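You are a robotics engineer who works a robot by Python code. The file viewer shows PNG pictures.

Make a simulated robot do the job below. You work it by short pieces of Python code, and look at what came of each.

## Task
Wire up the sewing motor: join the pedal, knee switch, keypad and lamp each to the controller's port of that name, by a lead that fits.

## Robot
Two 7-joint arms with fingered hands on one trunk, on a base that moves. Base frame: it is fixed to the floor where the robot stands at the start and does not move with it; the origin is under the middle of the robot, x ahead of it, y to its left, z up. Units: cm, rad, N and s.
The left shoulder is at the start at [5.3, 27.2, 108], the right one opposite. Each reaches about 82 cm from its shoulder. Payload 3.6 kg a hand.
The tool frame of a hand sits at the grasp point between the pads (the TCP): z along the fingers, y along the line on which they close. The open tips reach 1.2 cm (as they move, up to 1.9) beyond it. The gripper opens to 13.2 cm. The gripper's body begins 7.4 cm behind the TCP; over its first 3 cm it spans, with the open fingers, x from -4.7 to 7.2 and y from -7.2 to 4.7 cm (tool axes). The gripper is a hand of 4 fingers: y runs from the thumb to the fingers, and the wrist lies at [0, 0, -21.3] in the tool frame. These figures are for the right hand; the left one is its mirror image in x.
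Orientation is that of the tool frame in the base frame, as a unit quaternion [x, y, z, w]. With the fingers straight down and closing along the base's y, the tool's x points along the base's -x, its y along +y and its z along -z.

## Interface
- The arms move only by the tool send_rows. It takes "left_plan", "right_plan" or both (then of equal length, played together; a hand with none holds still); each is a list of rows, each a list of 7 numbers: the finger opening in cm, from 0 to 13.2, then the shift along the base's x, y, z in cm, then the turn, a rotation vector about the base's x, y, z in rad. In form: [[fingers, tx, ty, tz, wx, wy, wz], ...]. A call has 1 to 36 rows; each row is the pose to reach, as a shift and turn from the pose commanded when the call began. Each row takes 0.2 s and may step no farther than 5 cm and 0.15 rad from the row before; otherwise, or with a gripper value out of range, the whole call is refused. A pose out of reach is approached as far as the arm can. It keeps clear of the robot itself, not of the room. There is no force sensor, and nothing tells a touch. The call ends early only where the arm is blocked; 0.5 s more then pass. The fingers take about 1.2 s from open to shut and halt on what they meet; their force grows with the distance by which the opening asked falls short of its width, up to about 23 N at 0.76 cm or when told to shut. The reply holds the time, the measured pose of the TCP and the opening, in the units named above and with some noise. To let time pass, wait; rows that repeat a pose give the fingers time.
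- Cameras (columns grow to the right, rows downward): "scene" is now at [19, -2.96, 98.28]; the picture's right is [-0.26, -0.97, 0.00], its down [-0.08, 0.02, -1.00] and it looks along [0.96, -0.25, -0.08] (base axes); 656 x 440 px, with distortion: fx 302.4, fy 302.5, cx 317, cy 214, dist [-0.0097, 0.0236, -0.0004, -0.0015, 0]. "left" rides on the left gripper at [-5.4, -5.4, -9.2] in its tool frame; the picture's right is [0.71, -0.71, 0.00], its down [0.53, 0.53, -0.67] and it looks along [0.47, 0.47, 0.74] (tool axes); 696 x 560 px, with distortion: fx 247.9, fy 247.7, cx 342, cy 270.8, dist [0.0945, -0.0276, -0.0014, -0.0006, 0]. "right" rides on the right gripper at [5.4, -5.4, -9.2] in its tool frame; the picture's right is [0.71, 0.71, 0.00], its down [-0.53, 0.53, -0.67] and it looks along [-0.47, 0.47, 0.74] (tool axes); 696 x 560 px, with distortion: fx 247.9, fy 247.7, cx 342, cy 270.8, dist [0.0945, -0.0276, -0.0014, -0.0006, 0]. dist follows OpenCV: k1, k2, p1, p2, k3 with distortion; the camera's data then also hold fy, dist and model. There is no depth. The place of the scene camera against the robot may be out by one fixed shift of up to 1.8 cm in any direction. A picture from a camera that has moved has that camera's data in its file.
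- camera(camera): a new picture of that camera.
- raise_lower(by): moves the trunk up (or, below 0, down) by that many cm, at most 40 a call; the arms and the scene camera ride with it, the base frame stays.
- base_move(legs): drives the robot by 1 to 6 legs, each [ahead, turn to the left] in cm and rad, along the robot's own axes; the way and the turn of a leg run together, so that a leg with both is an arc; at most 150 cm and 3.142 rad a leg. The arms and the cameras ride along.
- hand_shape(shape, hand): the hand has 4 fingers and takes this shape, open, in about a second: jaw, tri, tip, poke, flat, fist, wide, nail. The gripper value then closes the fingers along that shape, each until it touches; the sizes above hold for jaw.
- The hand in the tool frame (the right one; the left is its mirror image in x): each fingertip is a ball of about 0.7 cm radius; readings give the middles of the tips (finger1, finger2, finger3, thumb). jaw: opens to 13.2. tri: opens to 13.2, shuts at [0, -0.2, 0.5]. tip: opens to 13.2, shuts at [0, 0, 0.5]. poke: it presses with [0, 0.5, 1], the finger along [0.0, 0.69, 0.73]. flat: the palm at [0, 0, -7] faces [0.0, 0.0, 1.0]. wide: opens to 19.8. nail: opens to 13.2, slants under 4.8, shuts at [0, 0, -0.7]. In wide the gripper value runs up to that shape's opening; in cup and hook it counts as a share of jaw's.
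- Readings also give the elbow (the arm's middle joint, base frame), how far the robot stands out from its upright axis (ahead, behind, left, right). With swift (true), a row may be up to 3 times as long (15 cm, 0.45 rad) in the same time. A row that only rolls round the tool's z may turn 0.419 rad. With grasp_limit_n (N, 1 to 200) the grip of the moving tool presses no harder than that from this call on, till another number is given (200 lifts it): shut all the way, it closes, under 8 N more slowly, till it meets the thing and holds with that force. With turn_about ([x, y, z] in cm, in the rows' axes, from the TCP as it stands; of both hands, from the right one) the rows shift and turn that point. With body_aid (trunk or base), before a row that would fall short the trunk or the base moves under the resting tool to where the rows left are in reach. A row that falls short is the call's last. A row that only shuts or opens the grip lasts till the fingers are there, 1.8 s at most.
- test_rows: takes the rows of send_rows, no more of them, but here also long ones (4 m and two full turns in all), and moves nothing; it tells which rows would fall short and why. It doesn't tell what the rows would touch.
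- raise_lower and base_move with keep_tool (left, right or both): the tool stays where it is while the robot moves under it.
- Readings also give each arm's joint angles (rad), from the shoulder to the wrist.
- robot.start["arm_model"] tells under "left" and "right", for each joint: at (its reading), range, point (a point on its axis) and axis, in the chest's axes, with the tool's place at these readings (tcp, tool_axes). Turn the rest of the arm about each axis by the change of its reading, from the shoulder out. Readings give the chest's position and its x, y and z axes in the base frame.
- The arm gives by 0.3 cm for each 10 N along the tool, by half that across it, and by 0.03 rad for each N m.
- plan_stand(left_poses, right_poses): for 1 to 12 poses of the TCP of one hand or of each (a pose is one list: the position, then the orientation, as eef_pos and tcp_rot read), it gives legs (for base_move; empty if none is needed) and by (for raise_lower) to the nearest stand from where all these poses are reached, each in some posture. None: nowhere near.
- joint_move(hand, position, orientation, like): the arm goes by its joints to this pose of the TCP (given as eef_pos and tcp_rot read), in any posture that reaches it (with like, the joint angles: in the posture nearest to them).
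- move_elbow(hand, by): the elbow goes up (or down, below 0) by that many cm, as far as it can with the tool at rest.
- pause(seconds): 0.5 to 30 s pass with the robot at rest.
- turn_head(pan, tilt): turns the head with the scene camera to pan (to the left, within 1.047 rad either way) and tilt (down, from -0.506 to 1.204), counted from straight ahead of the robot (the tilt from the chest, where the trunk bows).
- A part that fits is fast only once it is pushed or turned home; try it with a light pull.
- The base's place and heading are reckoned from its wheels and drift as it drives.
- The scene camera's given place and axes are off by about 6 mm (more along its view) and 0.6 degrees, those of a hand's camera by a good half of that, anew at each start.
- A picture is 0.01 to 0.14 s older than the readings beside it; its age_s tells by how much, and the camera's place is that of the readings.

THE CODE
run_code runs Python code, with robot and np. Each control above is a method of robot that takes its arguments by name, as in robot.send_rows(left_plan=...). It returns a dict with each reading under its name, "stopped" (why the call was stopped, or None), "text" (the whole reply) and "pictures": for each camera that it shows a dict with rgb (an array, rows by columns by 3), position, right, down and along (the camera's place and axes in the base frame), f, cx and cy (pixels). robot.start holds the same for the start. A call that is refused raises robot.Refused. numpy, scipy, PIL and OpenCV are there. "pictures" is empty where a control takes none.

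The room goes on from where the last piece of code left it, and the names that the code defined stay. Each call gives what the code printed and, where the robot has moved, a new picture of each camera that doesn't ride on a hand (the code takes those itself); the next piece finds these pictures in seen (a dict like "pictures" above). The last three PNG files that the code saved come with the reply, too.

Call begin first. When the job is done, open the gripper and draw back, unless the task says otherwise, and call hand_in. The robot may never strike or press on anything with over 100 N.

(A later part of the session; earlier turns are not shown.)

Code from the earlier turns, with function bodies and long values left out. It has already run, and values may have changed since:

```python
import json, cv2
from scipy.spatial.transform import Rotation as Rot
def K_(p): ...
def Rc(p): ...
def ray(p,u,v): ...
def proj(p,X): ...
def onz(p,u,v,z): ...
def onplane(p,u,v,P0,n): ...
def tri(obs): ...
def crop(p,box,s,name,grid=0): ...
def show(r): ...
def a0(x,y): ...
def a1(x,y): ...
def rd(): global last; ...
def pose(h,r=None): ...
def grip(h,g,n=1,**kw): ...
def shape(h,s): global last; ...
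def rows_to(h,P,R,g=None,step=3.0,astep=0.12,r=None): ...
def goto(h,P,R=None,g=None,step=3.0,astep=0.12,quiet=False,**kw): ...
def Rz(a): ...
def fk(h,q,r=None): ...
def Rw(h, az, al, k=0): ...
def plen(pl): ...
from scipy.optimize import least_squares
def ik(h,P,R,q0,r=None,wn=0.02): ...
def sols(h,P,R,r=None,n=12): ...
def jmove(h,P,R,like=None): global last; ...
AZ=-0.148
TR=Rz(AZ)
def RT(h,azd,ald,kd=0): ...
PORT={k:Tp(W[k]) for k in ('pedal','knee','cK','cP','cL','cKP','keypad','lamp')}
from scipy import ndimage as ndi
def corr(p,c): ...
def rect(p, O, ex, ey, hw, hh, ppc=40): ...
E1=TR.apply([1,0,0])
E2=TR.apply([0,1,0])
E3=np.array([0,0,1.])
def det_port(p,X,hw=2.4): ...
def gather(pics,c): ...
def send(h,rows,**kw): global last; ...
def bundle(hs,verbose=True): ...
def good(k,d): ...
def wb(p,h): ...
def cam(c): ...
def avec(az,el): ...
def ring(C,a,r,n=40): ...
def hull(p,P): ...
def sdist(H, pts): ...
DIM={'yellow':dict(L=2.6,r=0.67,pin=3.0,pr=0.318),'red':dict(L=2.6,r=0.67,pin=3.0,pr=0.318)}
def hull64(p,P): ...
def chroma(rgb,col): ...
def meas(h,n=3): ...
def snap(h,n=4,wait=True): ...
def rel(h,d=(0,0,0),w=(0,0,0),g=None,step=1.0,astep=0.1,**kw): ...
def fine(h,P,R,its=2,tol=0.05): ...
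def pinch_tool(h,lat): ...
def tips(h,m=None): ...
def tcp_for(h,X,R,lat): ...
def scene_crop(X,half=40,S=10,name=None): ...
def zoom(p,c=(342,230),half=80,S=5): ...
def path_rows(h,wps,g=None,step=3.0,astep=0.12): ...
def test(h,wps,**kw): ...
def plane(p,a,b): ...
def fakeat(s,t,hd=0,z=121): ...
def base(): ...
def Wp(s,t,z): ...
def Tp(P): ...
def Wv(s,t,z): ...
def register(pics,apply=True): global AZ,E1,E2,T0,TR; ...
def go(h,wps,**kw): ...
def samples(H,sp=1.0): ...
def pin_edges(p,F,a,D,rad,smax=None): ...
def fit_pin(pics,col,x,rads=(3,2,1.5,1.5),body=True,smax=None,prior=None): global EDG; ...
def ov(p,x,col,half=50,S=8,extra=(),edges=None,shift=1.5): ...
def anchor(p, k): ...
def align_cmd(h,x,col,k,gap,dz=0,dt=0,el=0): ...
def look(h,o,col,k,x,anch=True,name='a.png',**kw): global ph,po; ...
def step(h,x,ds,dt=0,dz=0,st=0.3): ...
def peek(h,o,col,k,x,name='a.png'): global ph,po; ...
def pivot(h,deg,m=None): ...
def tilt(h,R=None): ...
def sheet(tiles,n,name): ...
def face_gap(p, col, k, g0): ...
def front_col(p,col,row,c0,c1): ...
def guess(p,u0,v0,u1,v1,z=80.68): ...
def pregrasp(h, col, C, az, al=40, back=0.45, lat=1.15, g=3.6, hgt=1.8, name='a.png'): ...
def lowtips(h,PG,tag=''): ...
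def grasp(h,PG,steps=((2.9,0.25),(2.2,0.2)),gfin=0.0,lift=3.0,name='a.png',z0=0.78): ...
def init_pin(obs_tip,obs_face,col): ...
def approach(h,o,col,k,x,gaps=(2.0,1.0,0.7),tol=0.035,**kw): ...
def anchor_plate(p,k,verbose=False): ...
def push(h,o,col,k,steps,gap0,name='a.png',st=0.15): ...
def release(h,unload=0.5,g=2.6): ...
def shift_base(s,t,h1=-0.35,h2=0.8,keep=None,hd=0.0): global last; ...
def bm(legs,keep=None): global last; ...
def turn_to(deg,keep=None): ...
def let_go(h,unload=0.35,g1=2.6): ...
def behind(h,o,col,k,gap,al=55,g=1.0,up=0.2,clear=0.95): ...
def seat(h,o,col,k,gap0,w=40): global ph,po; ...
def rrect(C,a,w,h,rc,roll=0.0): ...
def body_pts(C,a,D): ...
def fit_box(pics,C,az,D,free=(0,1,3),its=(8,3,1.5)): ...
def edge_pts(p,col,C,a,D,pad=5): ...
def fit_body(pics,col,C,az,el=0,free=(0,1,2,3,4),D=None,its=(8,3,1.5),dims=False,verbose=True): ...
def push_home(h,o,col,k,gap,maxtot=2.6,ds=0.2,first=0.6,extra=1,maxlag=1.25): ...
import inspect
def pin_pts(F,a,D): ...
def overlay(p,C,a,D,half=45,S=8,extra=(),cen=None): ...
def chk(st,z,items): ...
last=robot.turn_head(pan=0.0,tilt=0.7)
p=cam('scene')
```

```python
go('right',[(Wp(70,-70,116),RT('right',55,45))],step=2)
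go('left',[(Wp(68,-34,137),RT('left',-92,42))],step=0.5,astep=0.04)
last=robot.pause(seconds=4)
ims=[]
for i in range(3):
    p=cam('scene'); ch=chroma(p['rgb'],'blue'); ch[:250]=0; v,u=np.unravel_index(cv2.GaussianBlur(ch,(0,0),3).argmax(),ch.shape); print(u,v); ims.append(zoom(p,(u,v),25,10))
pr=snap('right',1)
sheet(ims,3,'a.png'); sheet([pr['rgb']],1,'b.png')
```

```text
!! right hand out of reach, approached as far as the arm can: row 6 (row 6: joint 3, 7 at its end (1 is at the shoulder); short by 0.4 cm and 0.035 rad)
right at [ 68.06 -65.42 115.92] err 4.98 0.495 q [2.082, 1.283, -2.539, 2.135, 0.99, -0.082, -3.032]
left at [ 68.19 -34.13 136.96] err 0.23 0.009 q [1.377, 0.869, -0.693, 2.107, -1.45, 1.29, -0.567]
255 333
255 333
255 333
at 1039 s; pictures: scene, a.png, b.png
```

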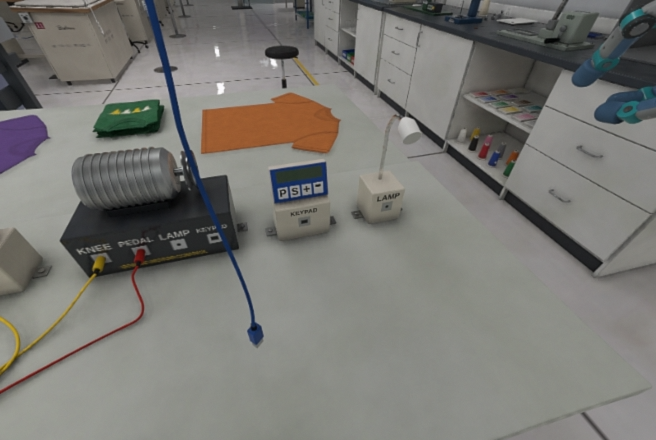

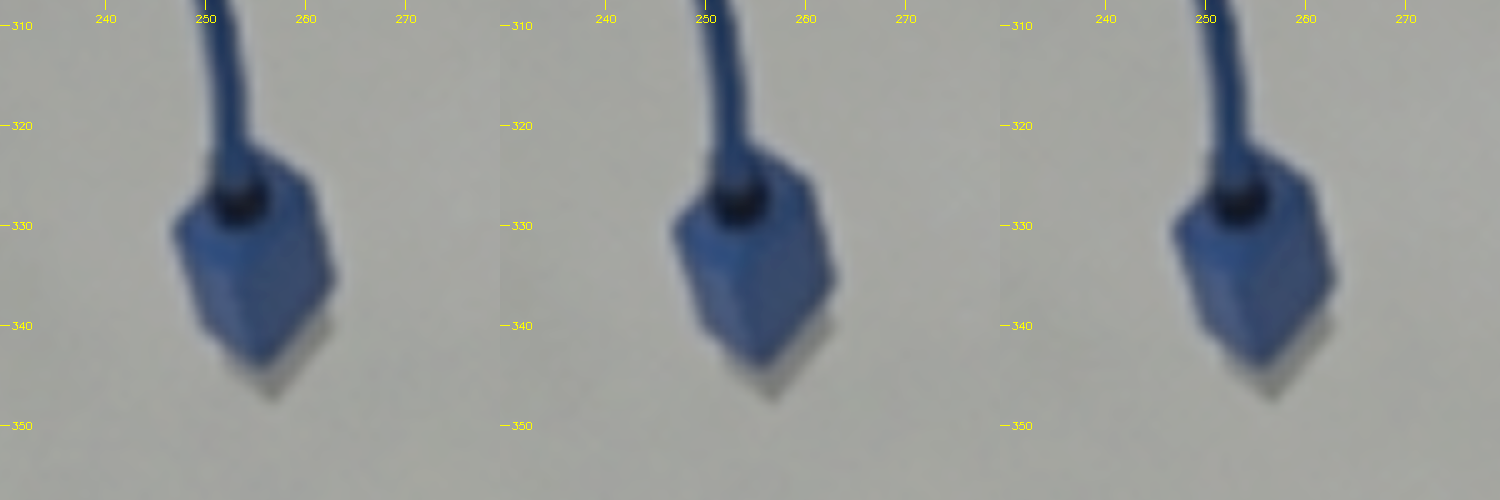

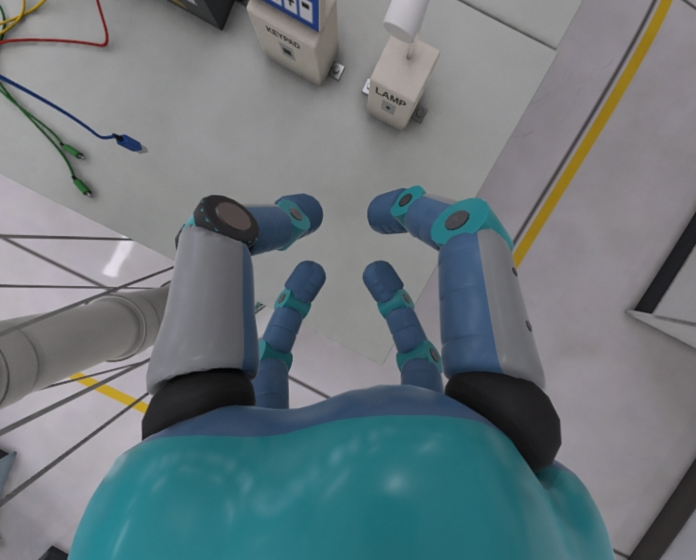

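```python
X,e=tri([(p,257,345),(pr,145,150)]); print('tip',Tp(X),e)
A=onz(p,253,335,X[2]+4);B=onz(p,261,326,X[2]+4);Cc=onz(p,247,331,X[2]+4)
for d in (B-A,Cc-A): d=TR.inv().apply(d); print(np.linalg.norm(d),np.degrees(np.arctan2(d[1],d[0])))
Pr=Wp(74,-66,114); Rr=RT('right',55,48)
so=sols('right',Pr,Rr,n=14)
for q,m,el in so: print(np.round(q,2),round(m,2),Tp(el))
```

```text
tip [ 67.91 -30.12  87.19] [array([-0.3, -0.4]), array([0.2, 0.5])]
1.3260379357524095 -49.66714214752278
0.9017951893271019 42.34319540546889
[ 0.7   1.1  -0.68  1.63  1.87 -0.99  1.5 ] 0.88 [ 36.44 -84.14 128.04]
[ 0.9   1.22 -1.02  1.64 -1.04  0.81 -1.74] 0.87 [ 37.05 -85.13 133.09]
[ 1.82 -0.03  2.42  1.63 -1.15 -1.75 -0.14] 0.14 [ 59.   -53.92 141.51]
[ 1.85  1.08 -2.5   1.63 -2.63 -0.58  0.24] 0.07 [ 45.14 -79.25 149.38]
[1.87 0.04 2.54 1.63 1.9  1.65 2.96] 0.03 [ 58.76 -55.35 143.83]
at 1039 s; pictures: none, as the robot has not moved
```

```python
jmove('right',Pr,Rr,like=[0.9,1.22,-1.02,1.64,-1.04,0.81,-1.74])
go('left',[(Wp(76,-31,132),RT('left',-78,42))],step=0.5,astep=0.04)
last=robot.pause(seconds=3)
test('left',[(Wp(75.5,-31.6,129.5),RT('left',-78,42)),(Wp(72,-36,126),RT('left',-78,42)),(Wp(69,-40,120),RT('left',-76,42))])
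go('left',[(Wp(75.8,-31.3,129.6),RT('left',-78,42)),(Wp(72.5,-35.5,127),RT('left',-78,42)),(Wp(69,-40,120),RT('left',-76,42))],step=0.6)
p=cam('scene'); sheet([zoom(p,proj(p,Wp(73,-29,81)),50,8)],1,'a.png')
```

```text
right None [61.47, -77.73, 113.91] [0.906, 1.227, -1.016, 1.641, -1.037, 0.815, -1.74] [21.61, -89.9, 132.99]
left at [ 75.82 -30.9  131.78] err 0.31 0.009 q [1.243, 0.974, -0.737, 2.072, -1.599, 1.232, -0.534]
7 rows: every row is in reach
left fingertips at the last pose, as now bent (base frame): [[61.2, -50.8, 120.4], [62.3, -50.4, 119.1], [60.1, -50.5, 119.1], [60.7, -51.4, 120.6]]
left at [ 69.11 -40.11 120.17] err 0.23 0.008 q [1.168, 0.639, -1.021, 2.149, -2.142, 1.208, -0.159]
at 1059 s; pictures: scene, a.png
```

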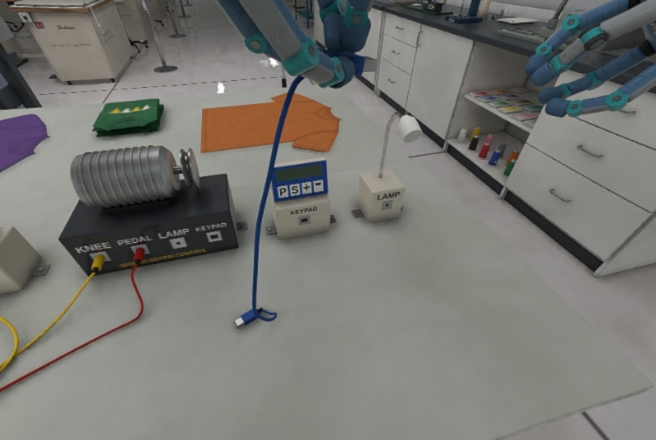

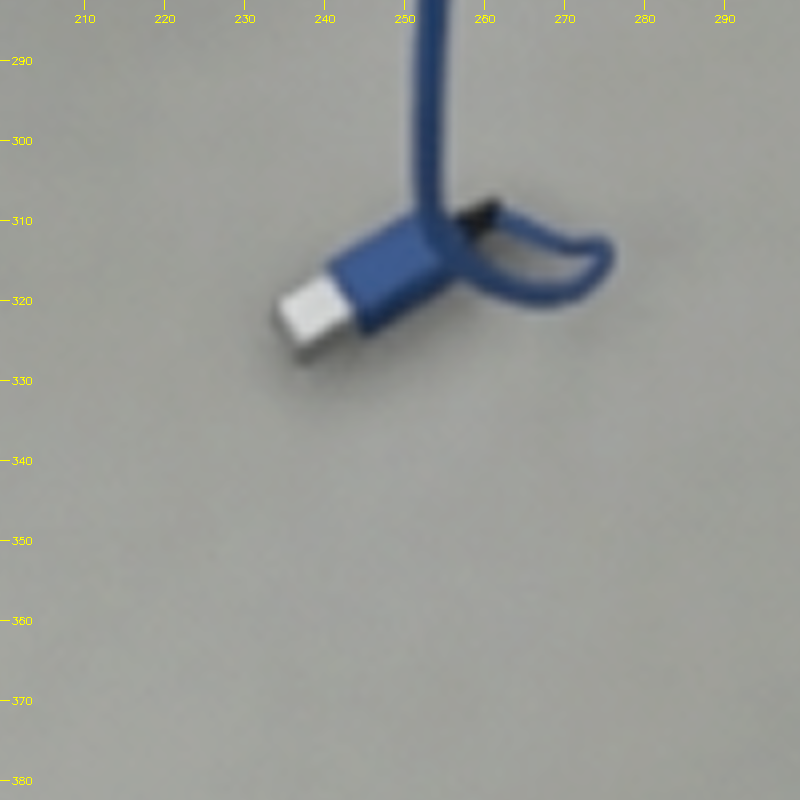

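```python
last=robot.raise_lower(by=-8,keep_tool='left'); print(last['stopped'],last['chest position'],last['left_joint angles'])
go('left',[(Wp(65,-49,120),RT('left',-72,42))],step=0.6)
p=cam('scene'); sheet([zoom(p,proj(p,Wp(73,-31,81)),60,7)],1,'a.png')
```

```text
None [26.25, -32.25, 128.5] [1.318, 0.656, -0.897, 2.135, -1.95, 1.302, -0.147]
left at [ 64.86 -49.02 120.02] err 0.14 0.004 q [1.454, 0.358, -0.998, 1.958, -2.108, 1.36, 0.065]
at 1067 s; pictures: scene, a.png
```

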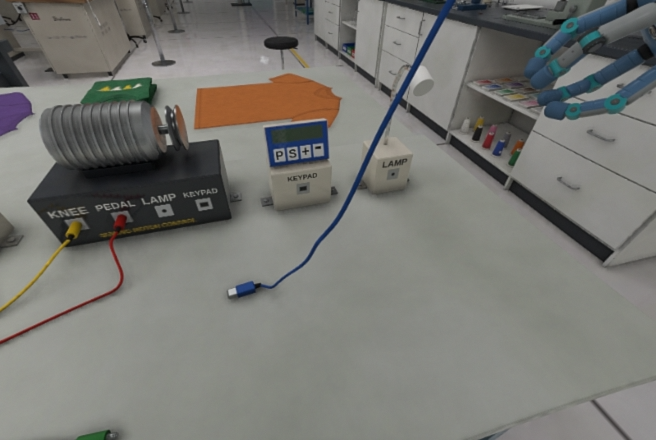

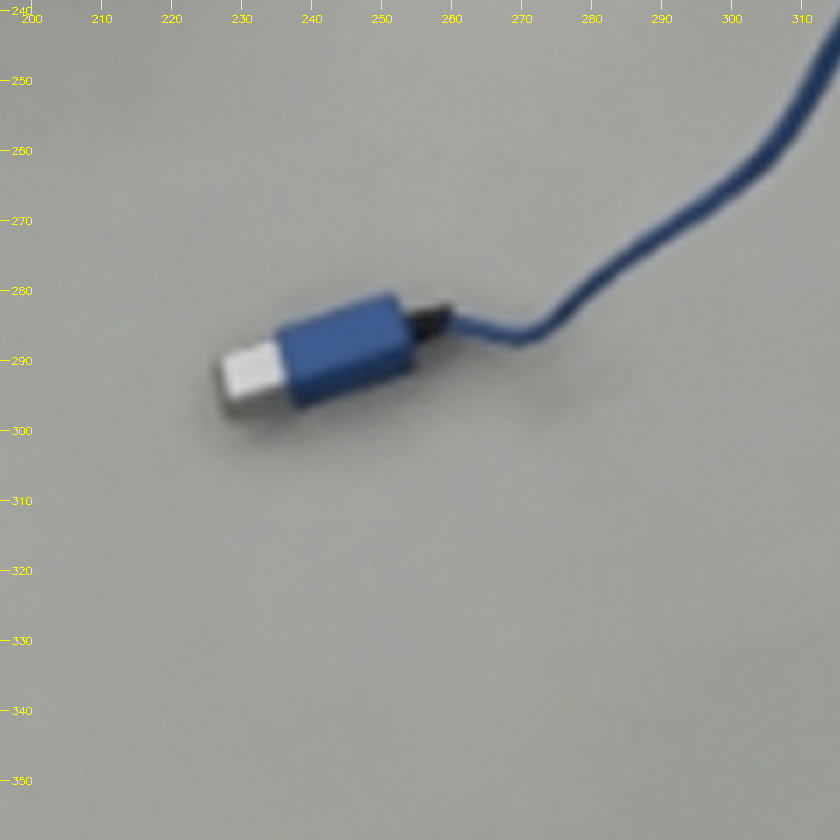

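```python
wps=[(Wp(64,-50,110),RT('left',-62,42)),(Wp(67,-50,101),RT('left',-42,42))]
test('left',wps)
go('left',wps,step=0.9,astep=0.06)
last=robot.raise_lower(by=-9,keep_tool='left'); print(last['stopped'],last['chest position'],last['left_joint angles'],Tp(last['right_eef_pos']))
wps=[(Wp(74,-47,93),RT('left',-18,42)),(Wp(83,-42.2,87),RT('left',0,42))]
test('left',wps)
```

```text
8 rows: every row is in reach
left fingertips at the last pose, as now bent (base frame): [[57.4, -60.3, 101.2], [58.1, -59.3, 99.9], [56.3, -60.7, 99.9], [57.3, -61.1, 101.4]]
left at [ 67.12 -49.87 100.92] err 0.2 0.006 q [1.208, 0.126, -1.372, 1.756, -2.702, 1.45, 0.618]
None [26.45, -32.42, 119.35] [1.351, 0.15, -1.203, 1.848, -2.536, 1.602, 0.576] [ 74.01 -65.9   96.99]
8 rows: every row is in reach
left fingertips at the last pose, as now bent (base frame): [[74.3, -55.7, 87.1], [74.2, -54.5, 85.8], [73.8, -56.7, 85.8], [74.8, -56.3, 87.3]]
at 1077 s; pictures: scene
```

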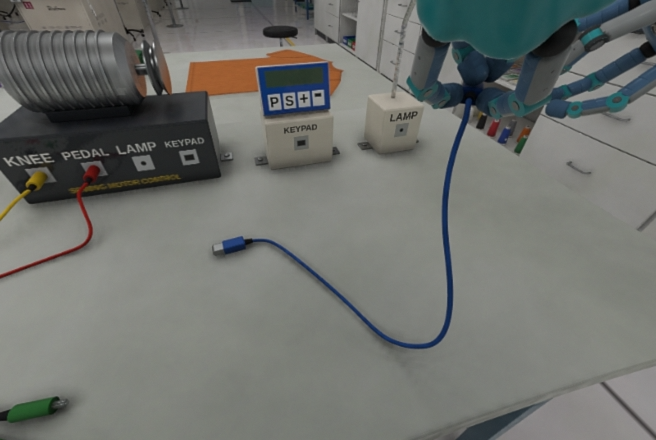

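```python
go('left',wps,step=0.9,astep=0.06)
ph=snap('left'); po=snap('right',wait=False)
register([ph,po]); print(base())
sheet([ph['rgb'],po['rgb']],2,'a.png')
test('right',[(Wp(79,-58,91),RT('right',62,52)),(Wp(83,-52.5,87),RT('right',65,55))])
```

```text
left at [ 82.95 -42.27  86.83] err 0.19 0.001 q [1.304, 0.15, -1.497, 1.306, -2.564, 1.466, 1.061]
register 3 ports ['keypad', 'lamp'] shift [0.061, 0.057] turn -0.0048 rms 0.66
register 3 ports ['keypad', 'lamp'] shift [-0.002, 0.008] turn -0.0006 rms 0.63
(array([ 30.42, -28.04]), np.float64(-15.19568602869046))
7 rows: every row is in reach
right fingertips at the last pose, as now bent (base frame): [[75.0, -65.7, 88.1], [73.8, -67.3, 85.4], [71.1, -65.3, 85.3], [72.3, -63.7, 88.0]]
at 1089 s; pictures: scene, a.png
```

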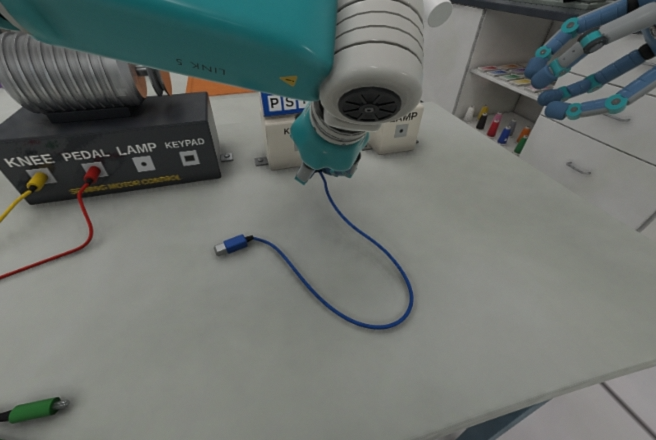

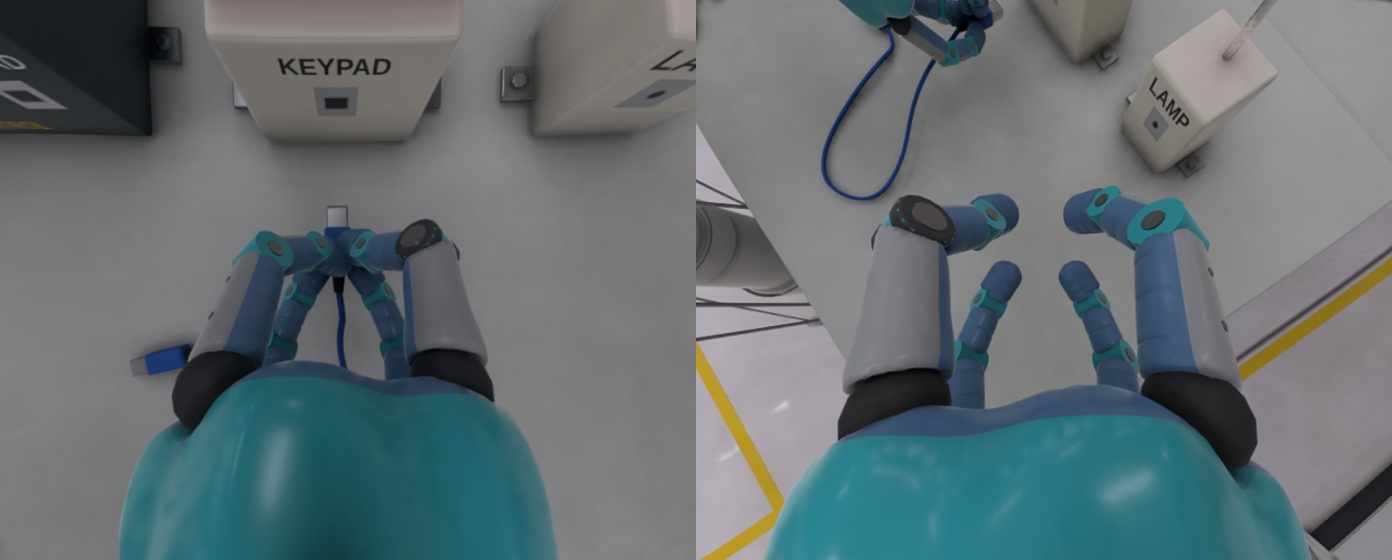

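```python
go('right',[(Wp(78,-58,91),RT('right',62,52)),(Wp(83,-52.5,87),RT('right',65,55))],g=2.6,step=1.5)
rel('left',Wv(2.5,0,-0.8),step=0.6)
ph=snap('left'); po=snap('right',wait=False)
register([ph,po])
X=pose('left')[0]+Wv(2.5,0,-1.3)
sheet([zoom(po,proj(po,X),66,7),zoom(ph,proj(ph,X),66,7)],2,'a.png'); sheet([po['rgb']],1,'b.png')
```

```text
right at [ 82.88 -52.59  86.96] err 0.15 0.009 q [0.826, 0.56, -0.766, 1.131, -1.346, 0.963, -1.963]
register 3 ports ['keypad', 'lamp'] shift [-0.106, -0.076] turn 0.0045 rms 0.38
register 2 ports ['lamp'] shift [0.001, -0.003] turn 0.0 rms 0.41
at 1099 s; pictures: scene, a.png, b.png
```

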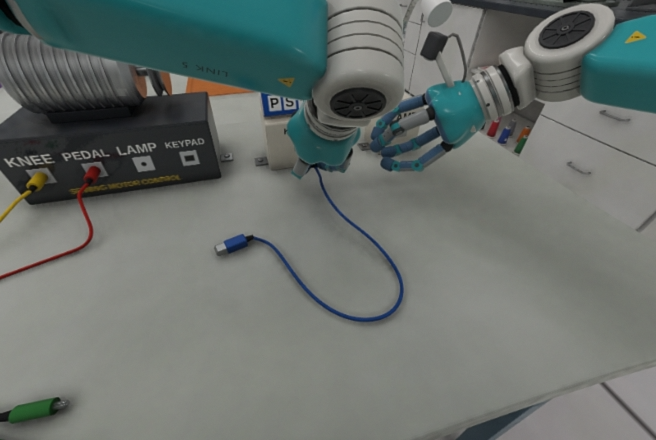

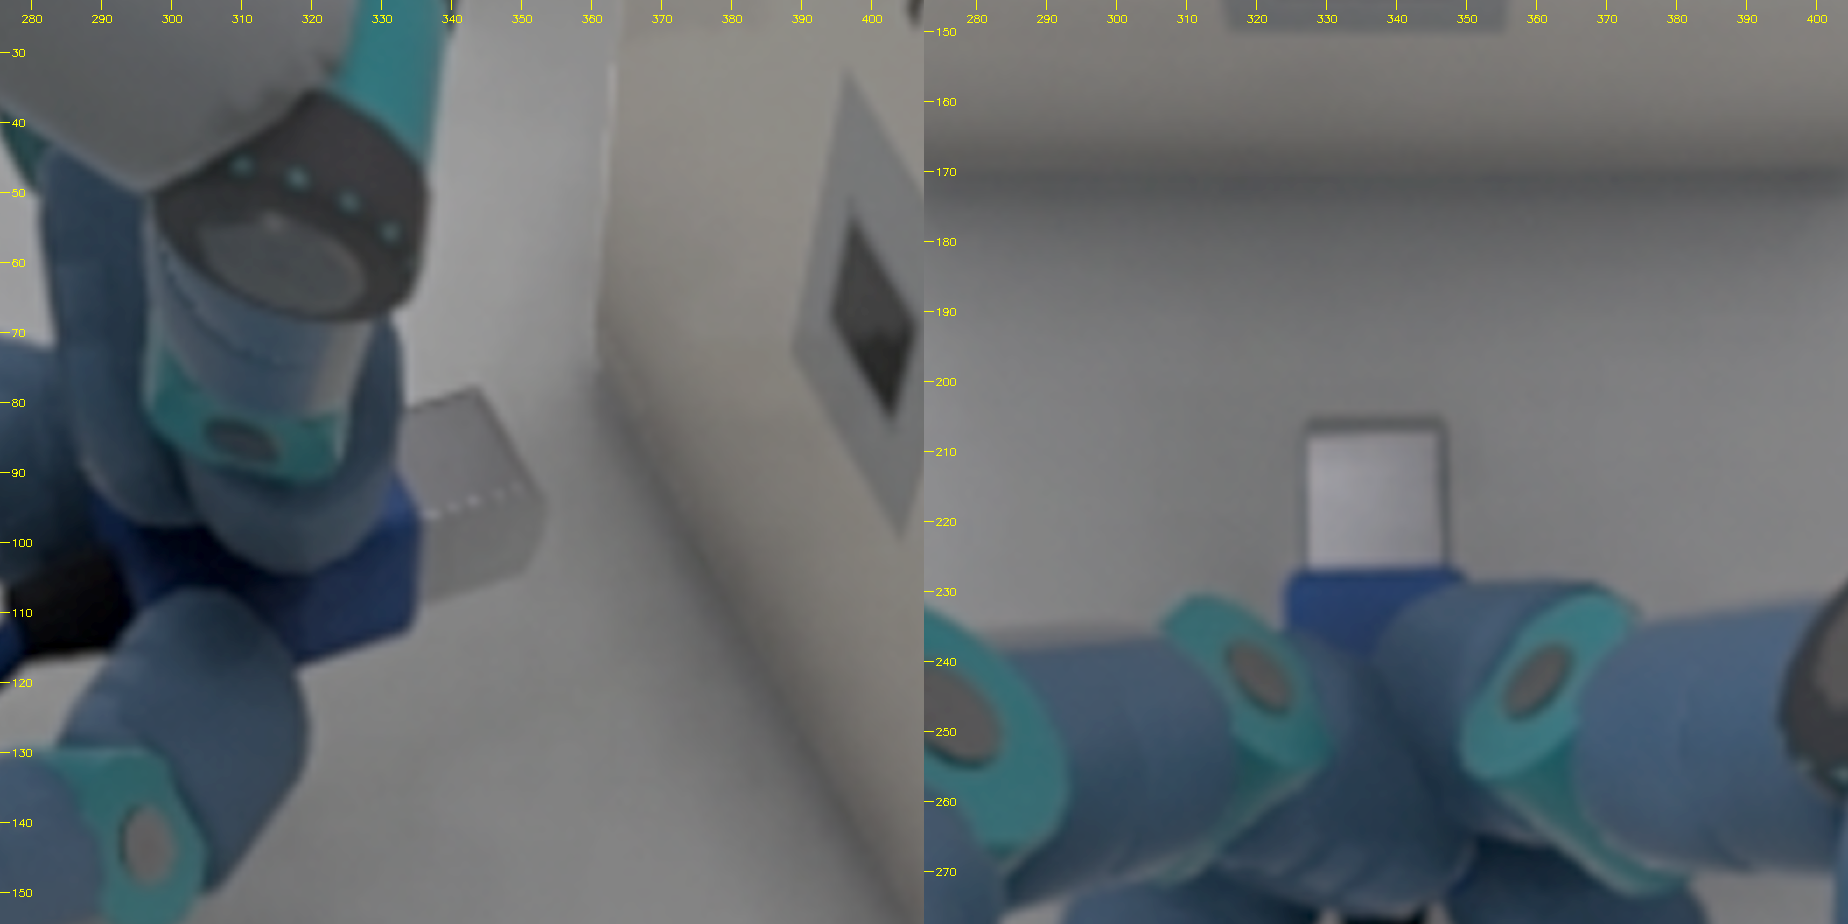

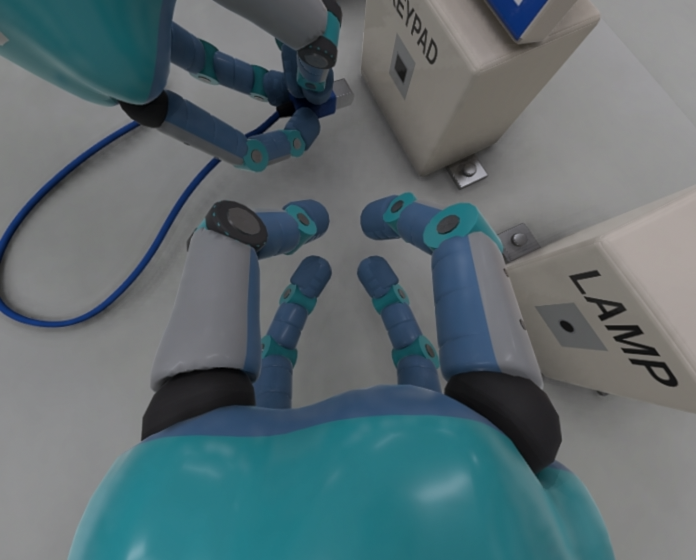

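```python
ims=[]
for p_ in (po,ph):
    d,im=det_port(p_,Wp(*PORT['keypad'])); print(d); ims.append(np.clip(255*(rect(p_,Wp(*PORT['keypad']),-E2,-E3,1.6,1.6,120)[0]/255.)**0.6,0,255).astype(np.uint8))
sheet(ims,2,'b.png')
def fit_pin6(pics,col,x,rads=(3,2,1.5,1.5),smax=None,roll=True):
    D=DIM[col]; x=np.r_[np.array(x,float)[:5],D.get('roll',0.0)]; x0=x.copy()
    for rad in rads:
        a=avec(*x[3:5]); Dx=dict(D,roll=x[5]); E=[pin_edges(p,x[:3],a,Dx,rad,smax) for p in pics]
        Bd=[edge_pts(p,col,x[:3]-a*D['L']/2,a,Dx,rad) for p in pics]
        def f(z):
            a=avec(*z[3:5]); Dz=dict(D,roll=z[5]); PP=pin_pts(z[:3],a,Dz); BB=body_pts(z[:3]-a*D['L']/2,a,Dz); r=[]
            for p,e,b in zip(pics,E,Bd):
                if len(e): r.append(sdist(hull64(p,PP),e))
                if len(b): r.append(0.5*sdist(hull64(p,BB),b))
            return np.r_[np.concatenate(r),(z-x0)*np.array([.5,.5,.5,2,2,3 if roll else 300])]
        s=least_squares(f,x,loss='cauchy',f_scale=0.5); x=s.x
    D['roll']=x[5]
    a=avec(*x[3:5]); print('pin: face',np.round(Tp(x[:3]),3).tolist(),'tip',np.round(Tp(x[:3]+a*D['pin']),3).tolist(),'az',round(np.degrees(x[3]-AZ),2),'el',round(np.degrees(x[4]),2),'roll',round(np.degrees(x[5]),1),'med',round(np.median(np.abs(s.fun)),2),[len(e) for e in E],[len(b) for b in Bd])
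    global EDG; EDG=[np.vstack([e]+([b] if len(b) else [])) for e,b in zip(E,Bd)]
    return x[:5]
Xt,e=tri([(po,352,92),(ph,346.5,207)]); print(Tp(Xt),e)
x=np.r_[Xt+Wv(-1.27,0.6,-0.4),AZ,0]
x=fit_pin6([po,ph],'blue',x,rads=(4,3,2,1.5,1.5))
sheet([ov(p_,x,'blue',edges=e,half=45,S=10,shift=0) for p_,e in zip((po,ph),EDG)],2,'a.png')
```

```text
{'uv': array([400.28,  69.07]), 'A': np.float64(1.0077777777777779), 'w': np.float64(1.2142272723410137), 'h': np.float64(0.8201288906302322), 'off': (np.float64(0.21589489158397657), np.float64(0.011521499448732165))}
{'uv': array([335.15, 139.92]), 'A': np.float64(1.1188888888888888), 'w': np.float64(1.2913773480965531), 'h': np.float64(0.8610255759950858), 'off': (np.float64(-0.01607083747103599), np.float64(0.0004137702747435518))}
[ 88.29 -42.79  84.7 ] [array([-1.1,  0.4]), array([ 0.3, -1.3])]
pin: face [87.014, -42.306, 84.506] tip [88.35, -42.257, 84.313] az 2.09 el -8.2 roll 1.3 med 0.27 [58, 60] [71, 55]
at 1099 s; pictures: b.png, a.png
```

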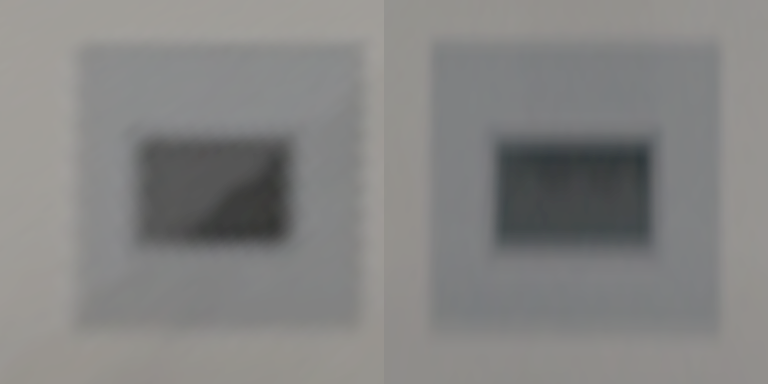

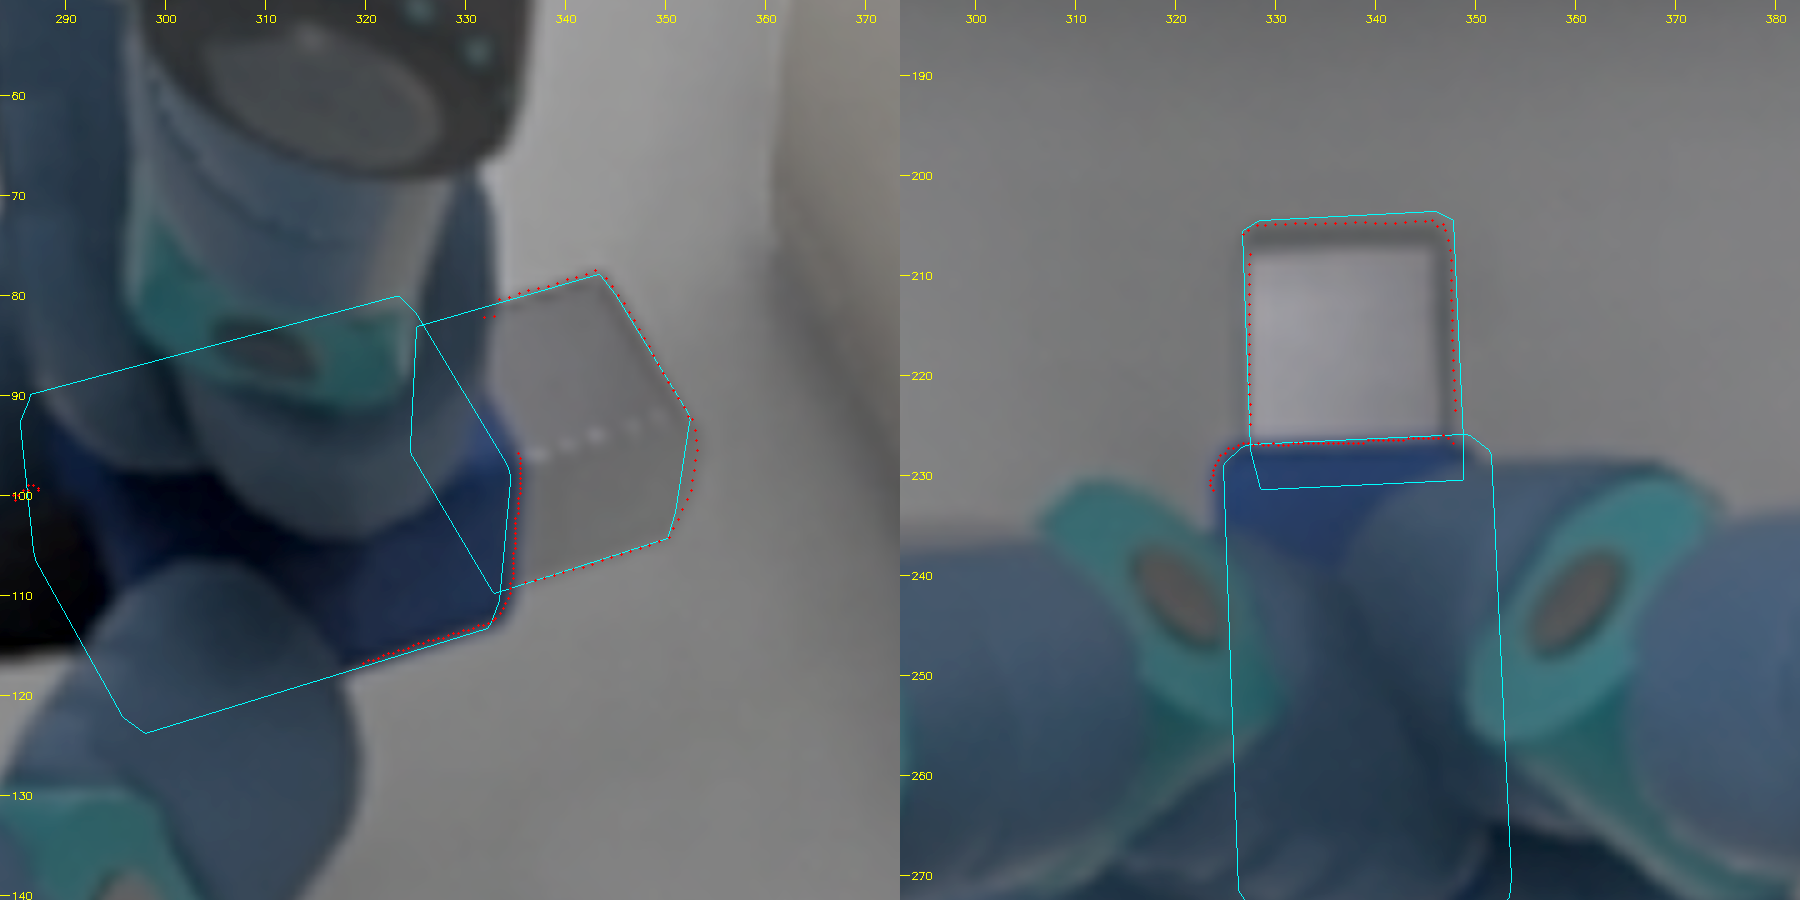

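```python
_fit_pin_round=fit_pin if fit_pin.__name__=='fit_pin' and 'fit_pin6' not in inspect.getsource(fit_pin) else _fit_pin_round
def fit_pin(pics,col,x,**kw):
    return fit_pin6(pics,col,x,**kw) if col=='blue' else _fit_pin_round(pics,col,x,**kw)
def align_cmd(h,x,col,k,gap,dz=0,dt=0,el=0):
    D=DIM[col]; a=avec(*x[3:5]); tip=x[:3]+a*D['pin']; at=avec(AZ,np.radians(el))
    w=np.cross(a,at); w=w/np.linalg.norm(w)*np.arcsin(np.linalg.norm(w)); Rd=Rot.from_rotvec(w)
    if 'head' in D: Rd=Rot.from_rotvec(at*D.get('roll',0))*Rd; w=Rd.as_rotvec(); D['roll']=0.0
    tgt=Wp(PORT[k][0]-gap,PORT[k][1]+dt,PORT[k][2]+dz)
    p,R,_=meas(h,2); pn=tgt+Rd.apply(p-tip)
    xn=np.r_[tgt-at*D['pin'],AZ,np.radians(el)]
    return pn-p,w,xn
k='keypad'
for p_ in (po,ph):
    q=anchor_plate(p_,k,True); print(TR.inv().apply(q['position']-p_['position'])); anchor(p_,k)
pa=[anchor_plate(p_,k) for p_ in (po,ph)]; x1=fit_pin(pa,'blue',x,rads=(3,2,1.5,1.5))
pb=[anchor(p_,k)[0] for p_ in (po,ph)]; x2=fit_pin(pb,'blue',x,rads=(3,2,1.5,1.5))
sheet([ov(p_,x2,'blue',edges=e,half=45,S=10,shift=0) for p_,e in zip(pb,EDG)],2,'a.png')
```

```text
plate anchor [-0.15 -0.08] 146 0.01
[-0.08  0.13  0.06]
  anchor keypad right shift [-0.06, 0.142, 0.089] w,h 1.21 0.82
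  plate anchor [0.01 0.02] 133 0.25
[-0.02 -0.01 -0.01]
  anchor keypad left shift [0.0, -0.016, -0.0] w,h 1.29 0.86
pin: face [86.923, -42.289, 84.702] tip [88.241, -42.206, 84.422] az 3.6 el -11.97 roll -2.8 med 0.14 [59, 59] [79, 55]
  anchor keypad right shift [-0.06, 0.142, 0.089] w,h 1.21 0.82
  anchor keypad left shift [0.0, -0.016, -0.0] w,h 1.29 0.86
pin: face [86.932, -42.3, 84.755] tip [88.25, -42.217, 84.474] az 3.62 el -12.01 roll -2.8 med 0.14 [59, 58] [79, 55]
at 1099 s; pictures: a.png
```

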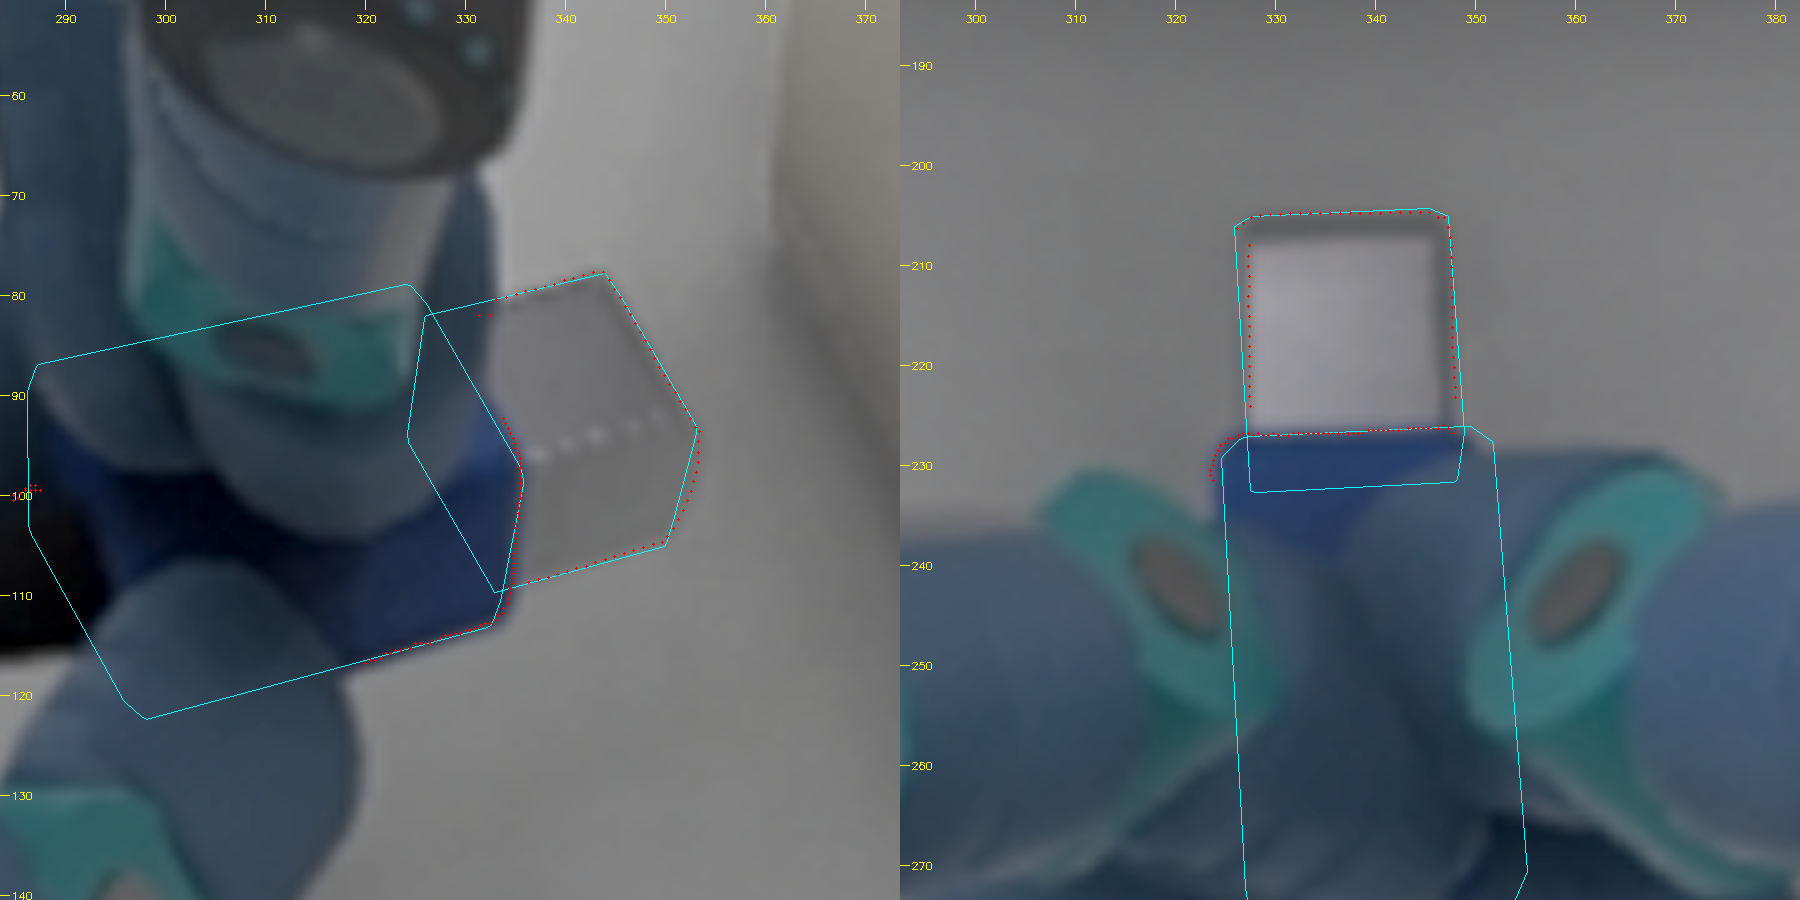

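```python
def boot_pts(F,a,D):
    r0,r1,l=D.get('boot',(0.38,0.28,1.0)); B=F-a*D['L']
    return np.vstack([ring(B,a,r0,32),ring(B-a*l,a,r1,32)])
def boot_edges(p,F,a,D,rad):
    H=hull64(p,boot_pts(F,a,D)); P,N=samples(H); Hb=hull64(p,body_pts(F-a*D['L']/2,a,D))
    u0=proj(p,F-a*D['L']);u1=proj(p,F-a*(D['L']+1)); ax=(u1-u0)/np.linalg.norm(u1-u0)
    k=(sdist(Hb,P)>1.5)&(np.abs(N@ax)<0.4); P,N=P[k],N[k]
    if len(P)==0: return np.zeros((0,2))
    g=p['rgb'].astype(np.float32); mx=cv2.GaussianBlur(g.max(2),(0,0),0.5)
    ts=np.arange(-rad-1.5,rad+1.51,0.25); Q=P[:,None,:]+N[:,None,:]*ts[None,:,None]
    pr=ndi.map_coordinates(mx,[Q[...,1],Q[...,0]],order=3,mode='nearest'); bl=ndi.map_coordinates(g[...,2]-g[...,0],[Q[...,1],Q[...,0]],order=1,mode='nearest')
    out=[]
    for i in range(len(P)):
        gr=pr[i,4:]-pr[i,:-4]; j=gr.argmax()+2
        if j<6 or j>len(ts)-7: continue
        lo,hi=pr[i,j-6],pr[i,j+6]
        if lo>40 or hi<60 or abs(bl[i,j+6])>14 or abs(bl[i,j-6])>12: continue
        seg=pr[i,j-6:j+7]; t=np.interp((lo+hi)/2,np.maximum.accumulate(seg),ts[j-6:j+7]); out.append(P[i]+N[i]*t)
    return np.array(out).reshape(-1,2)
def fit_pin6(pics,col,x,rads=(3,2,1.5,1.5),smax=None,roll=True,dims=False):
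    D=DIM[col]; box='head' in D
    dm=lambda D:[D['pin'],*(D['head'] if box else (D['pr'],0)),*D.get('boot',(0.38,0.28,1.0))[:2]]
    x=np.r_[np.array(x,float)[:5],D.get('roll',0.0),dm(D)]; x0=x.copy()
    def DD(z):
        d=dict(D,roll=z[5],pin=z[6],boot=(z[9],z[10],1.0))
        if box: d['head']=(z[7],z[8])
        else: d['pr']=z[7]
        return d
    wd=10 if dims else 1000
    for rad in rads:
        a=avec(*x[3:5]); Dx=DD(x); E=[pin_edges(p,x[:3],a,Dx,rad,smax) for p in pics]
        Bd=[edge_pts(p,col,x[:3]-a*D['L']/2,a,Dx,rad) for p in pics]; Bo=[boot_edges(p,x[:3],a,Dx,rad+1.5) for p in pics]
        def f(z):
            a=avec(*z[3:5]); Dz=DD(z); PP=pin_pts(z[:3],a,Dz); BB=body_pts(z[:3]-a*D['L']/2,a,Dz); OO=boot_pts(z[:3],a,Dz); r=[]
            for p,e,b,o in zip(pics,E,Bd,Bo):
                if len(e): r.append(sdist(hull64(p,PP),e))
                if len(b): r.append(0.5*sdist(hull64(p,BB),b))
                if len(o): r.append(sdist(hull64(p,OO),o))
            r=np.concatenate(r)
            return np.r_[np.sign(r)*np.sqrt(0.5*np.log1p(r*r/0.5)),(z-x0)*np.array([.5,.5,.5,2,2,8 if roll else 300]+[wd]*5)]
        s=least_squares(f,x); x=s.x
    D['roll']=x[5]
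    if dims: print('dims',np.round(x[6:],3)); D.update(DD(x))
    a=avec(*x[3:5]); print('pin: face',np.round(Tp(x[:3]),3).tolist(),'tip',np.round(Tp(x[:3]+a*D['pin']),3).tolist(),'az',round(np.degrees(x[3]-AZ),2),'el',round(np.degrees(x[4]),2),'roll',round(np.degrees(x[5]),1),'med',round(np.median(np.abs(s.fun)),2),[len(e) for e in E],[len(b) for b in Bd],[len(b) for b in Bo])
    global EDG; EDG=[np.vstack([e,b.reshape(-1,2),o]) for e,b,o in zip(E,Bd,Bo)]
    return x[:5]
def ov(p,x,col,half=50,S=8,extra=(),edges=None,shift=1.5):
    D=DIM[col];a=avec(*x[3:5]); cen=x[:3]+a*shift
    im=overlay(p,x[:3]-a*D['L']/2,a,D,half,S,extra,cen=cen)
    c=proj(p,cen);x0,y0=int(c[0])-half,int(c[1])-half
    cv2.polylines(im,[np.round((hull64(p,boot_pts(x[:3],a,D))-[x0,y0]+.5)*S-.5).astype(np.int32)],True,(0,255,255),1)
    if edges is not None:
        for e in edges: cv2.circle(im,tuple(int(v) for v in (e-[x0,y0]+.5)*S-.5),1,(255,0,0),-1)
    return im
DIM['blue']['roll']=0
x0=x2.copy(); x0[3]=AZ+0.015; x0[4]=-0.12
x3=fit_pin6(pa,'blue',x0,rads=(4,3,2,1.5,1.5),dims=True)
sheet([ov(p_,x3,'blue',edges=e,half=53,S=9,shift=-1.1) for p_,e in zip(pa,EDG)],2,'a.png')
```

```text
dims [1.25 1.14 0.83 0.36 0.26]
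pin: face [86.977, -42.287, 84.661] tip [88.221, -42.287, 84.535] az -0.02 el -5.82 roll 1.5 med 0.15 [57, 57] [79, 55] [11, 29]
at 1099 s; pictures: a.png
```

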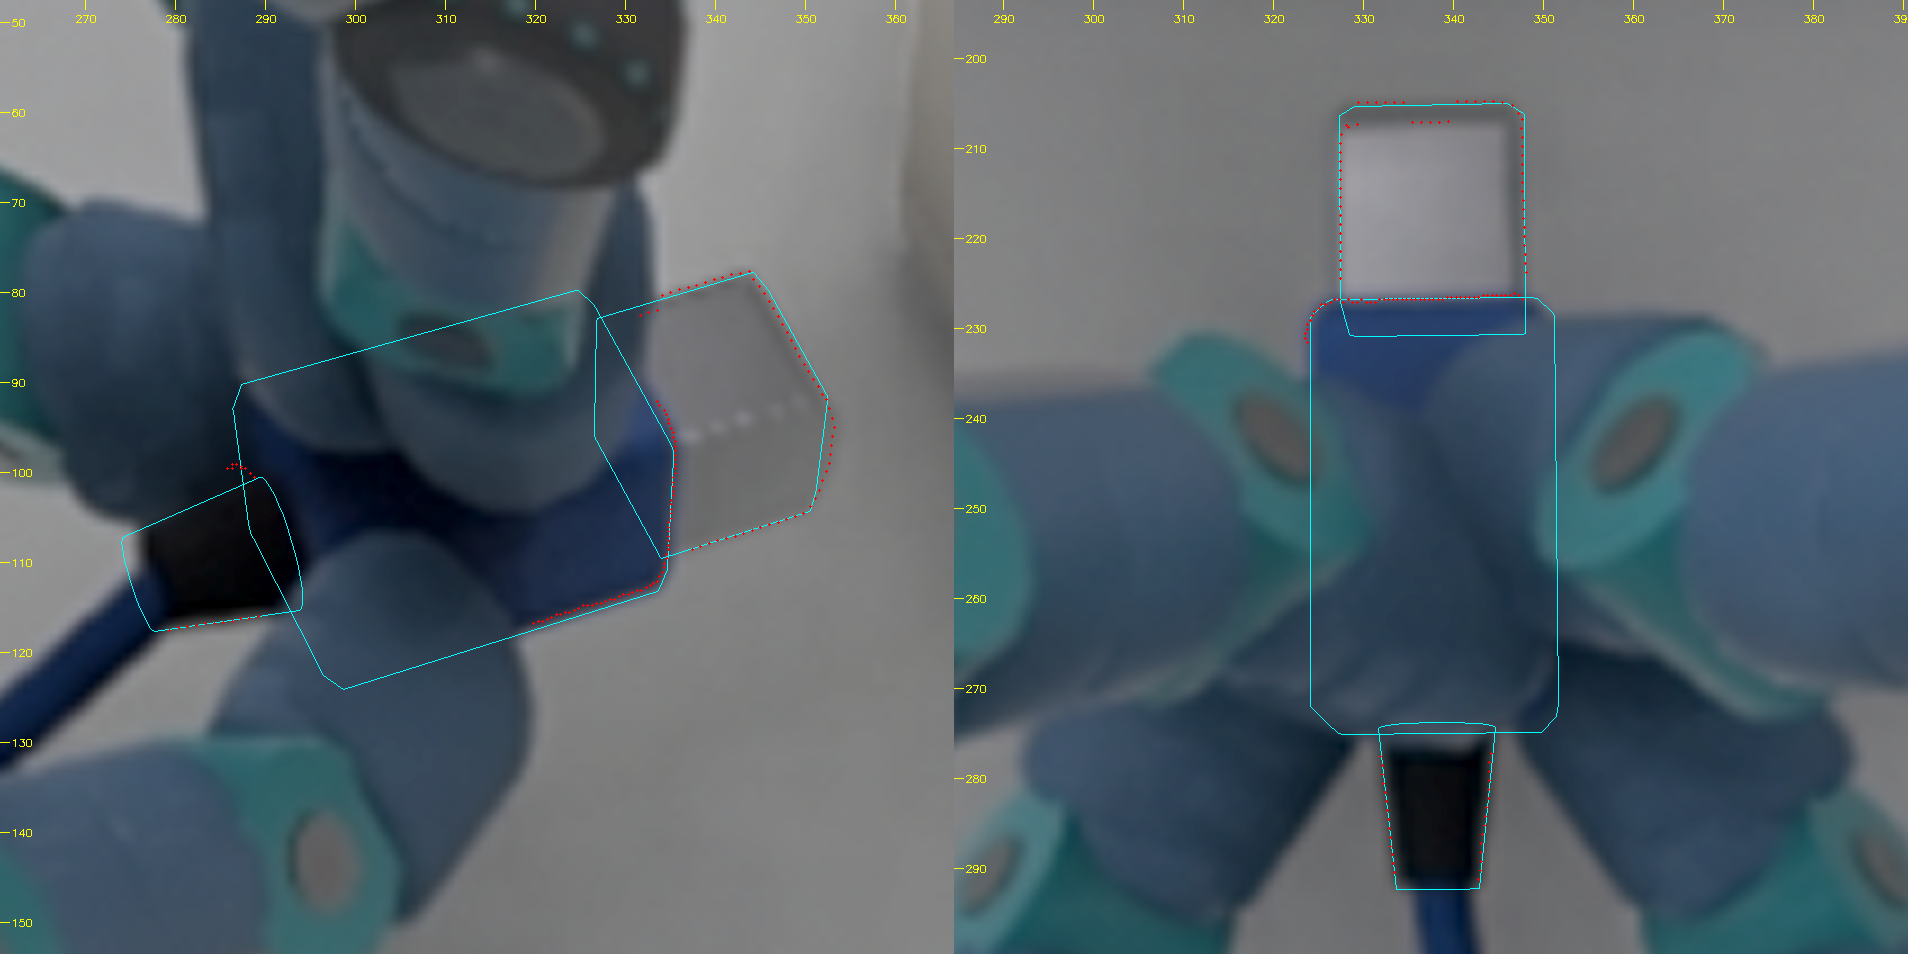

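```python
DIM['blue'].update(pin=1.3,head=(1.17,0.8),boot=(0.36,0.26,1.0))
def look(h,o,col,k,x,anch=True,name='a.png',**kw):
    global po,ph
    po=snap(o); ph=snap(h,wait=False)
    if anch=='plate': po=anchor_plate(po,k,True); ph=anchor_plate(ph,k,True)
    elif anch: po,_=anchor(po,k); ph,_=anchor(ph,k)
    x=fit_pin([po,ph],col,x,**kw); a=avec(*x[3:5]); tip=Tp(x[:3]+a*DIM[col]['pin'])
    print('  tip - port',np.round(tip-PORT[k],3).tolist())
    X=Wp(*PORT[k]); sheet([ov(p,x,col,edges=e,extra=[X],half=66,S=7,shift=0.3) for p,e in zip((po,ph),EDG)],2,name)
    return x
x=x3
d,w,xn=align_cmd('left',x,'blue',k,1.8); print(TR.inv().apply(d),w); rel('left',d,w,step=0.6,astep=0.04)
x=look('left','right','blue',k,xn,anch='plate',rads=(4,3,2,1.5,1.5)); print(tilt('left'))
```

```text
[ 1.81  0.09 -0.39] [ 0.01 -0.1  -0.  ]
  plate anchor [-0.15 -0.08] 146 0.02
  plate anchor [-0.03 -0.06] 126 0.0
pin: face [88.996, -42.019, 84.404] tip [90.295, -41.998, 84.368] az 0.96 el -1.59 roll -5.0 med 0.34 [42, 52] [68, 53] [13, 18]
  tip - port [-1.715, 0.17, -0.072]
47.59250584589746
at 1108 s; pictures: scene, a.png
```

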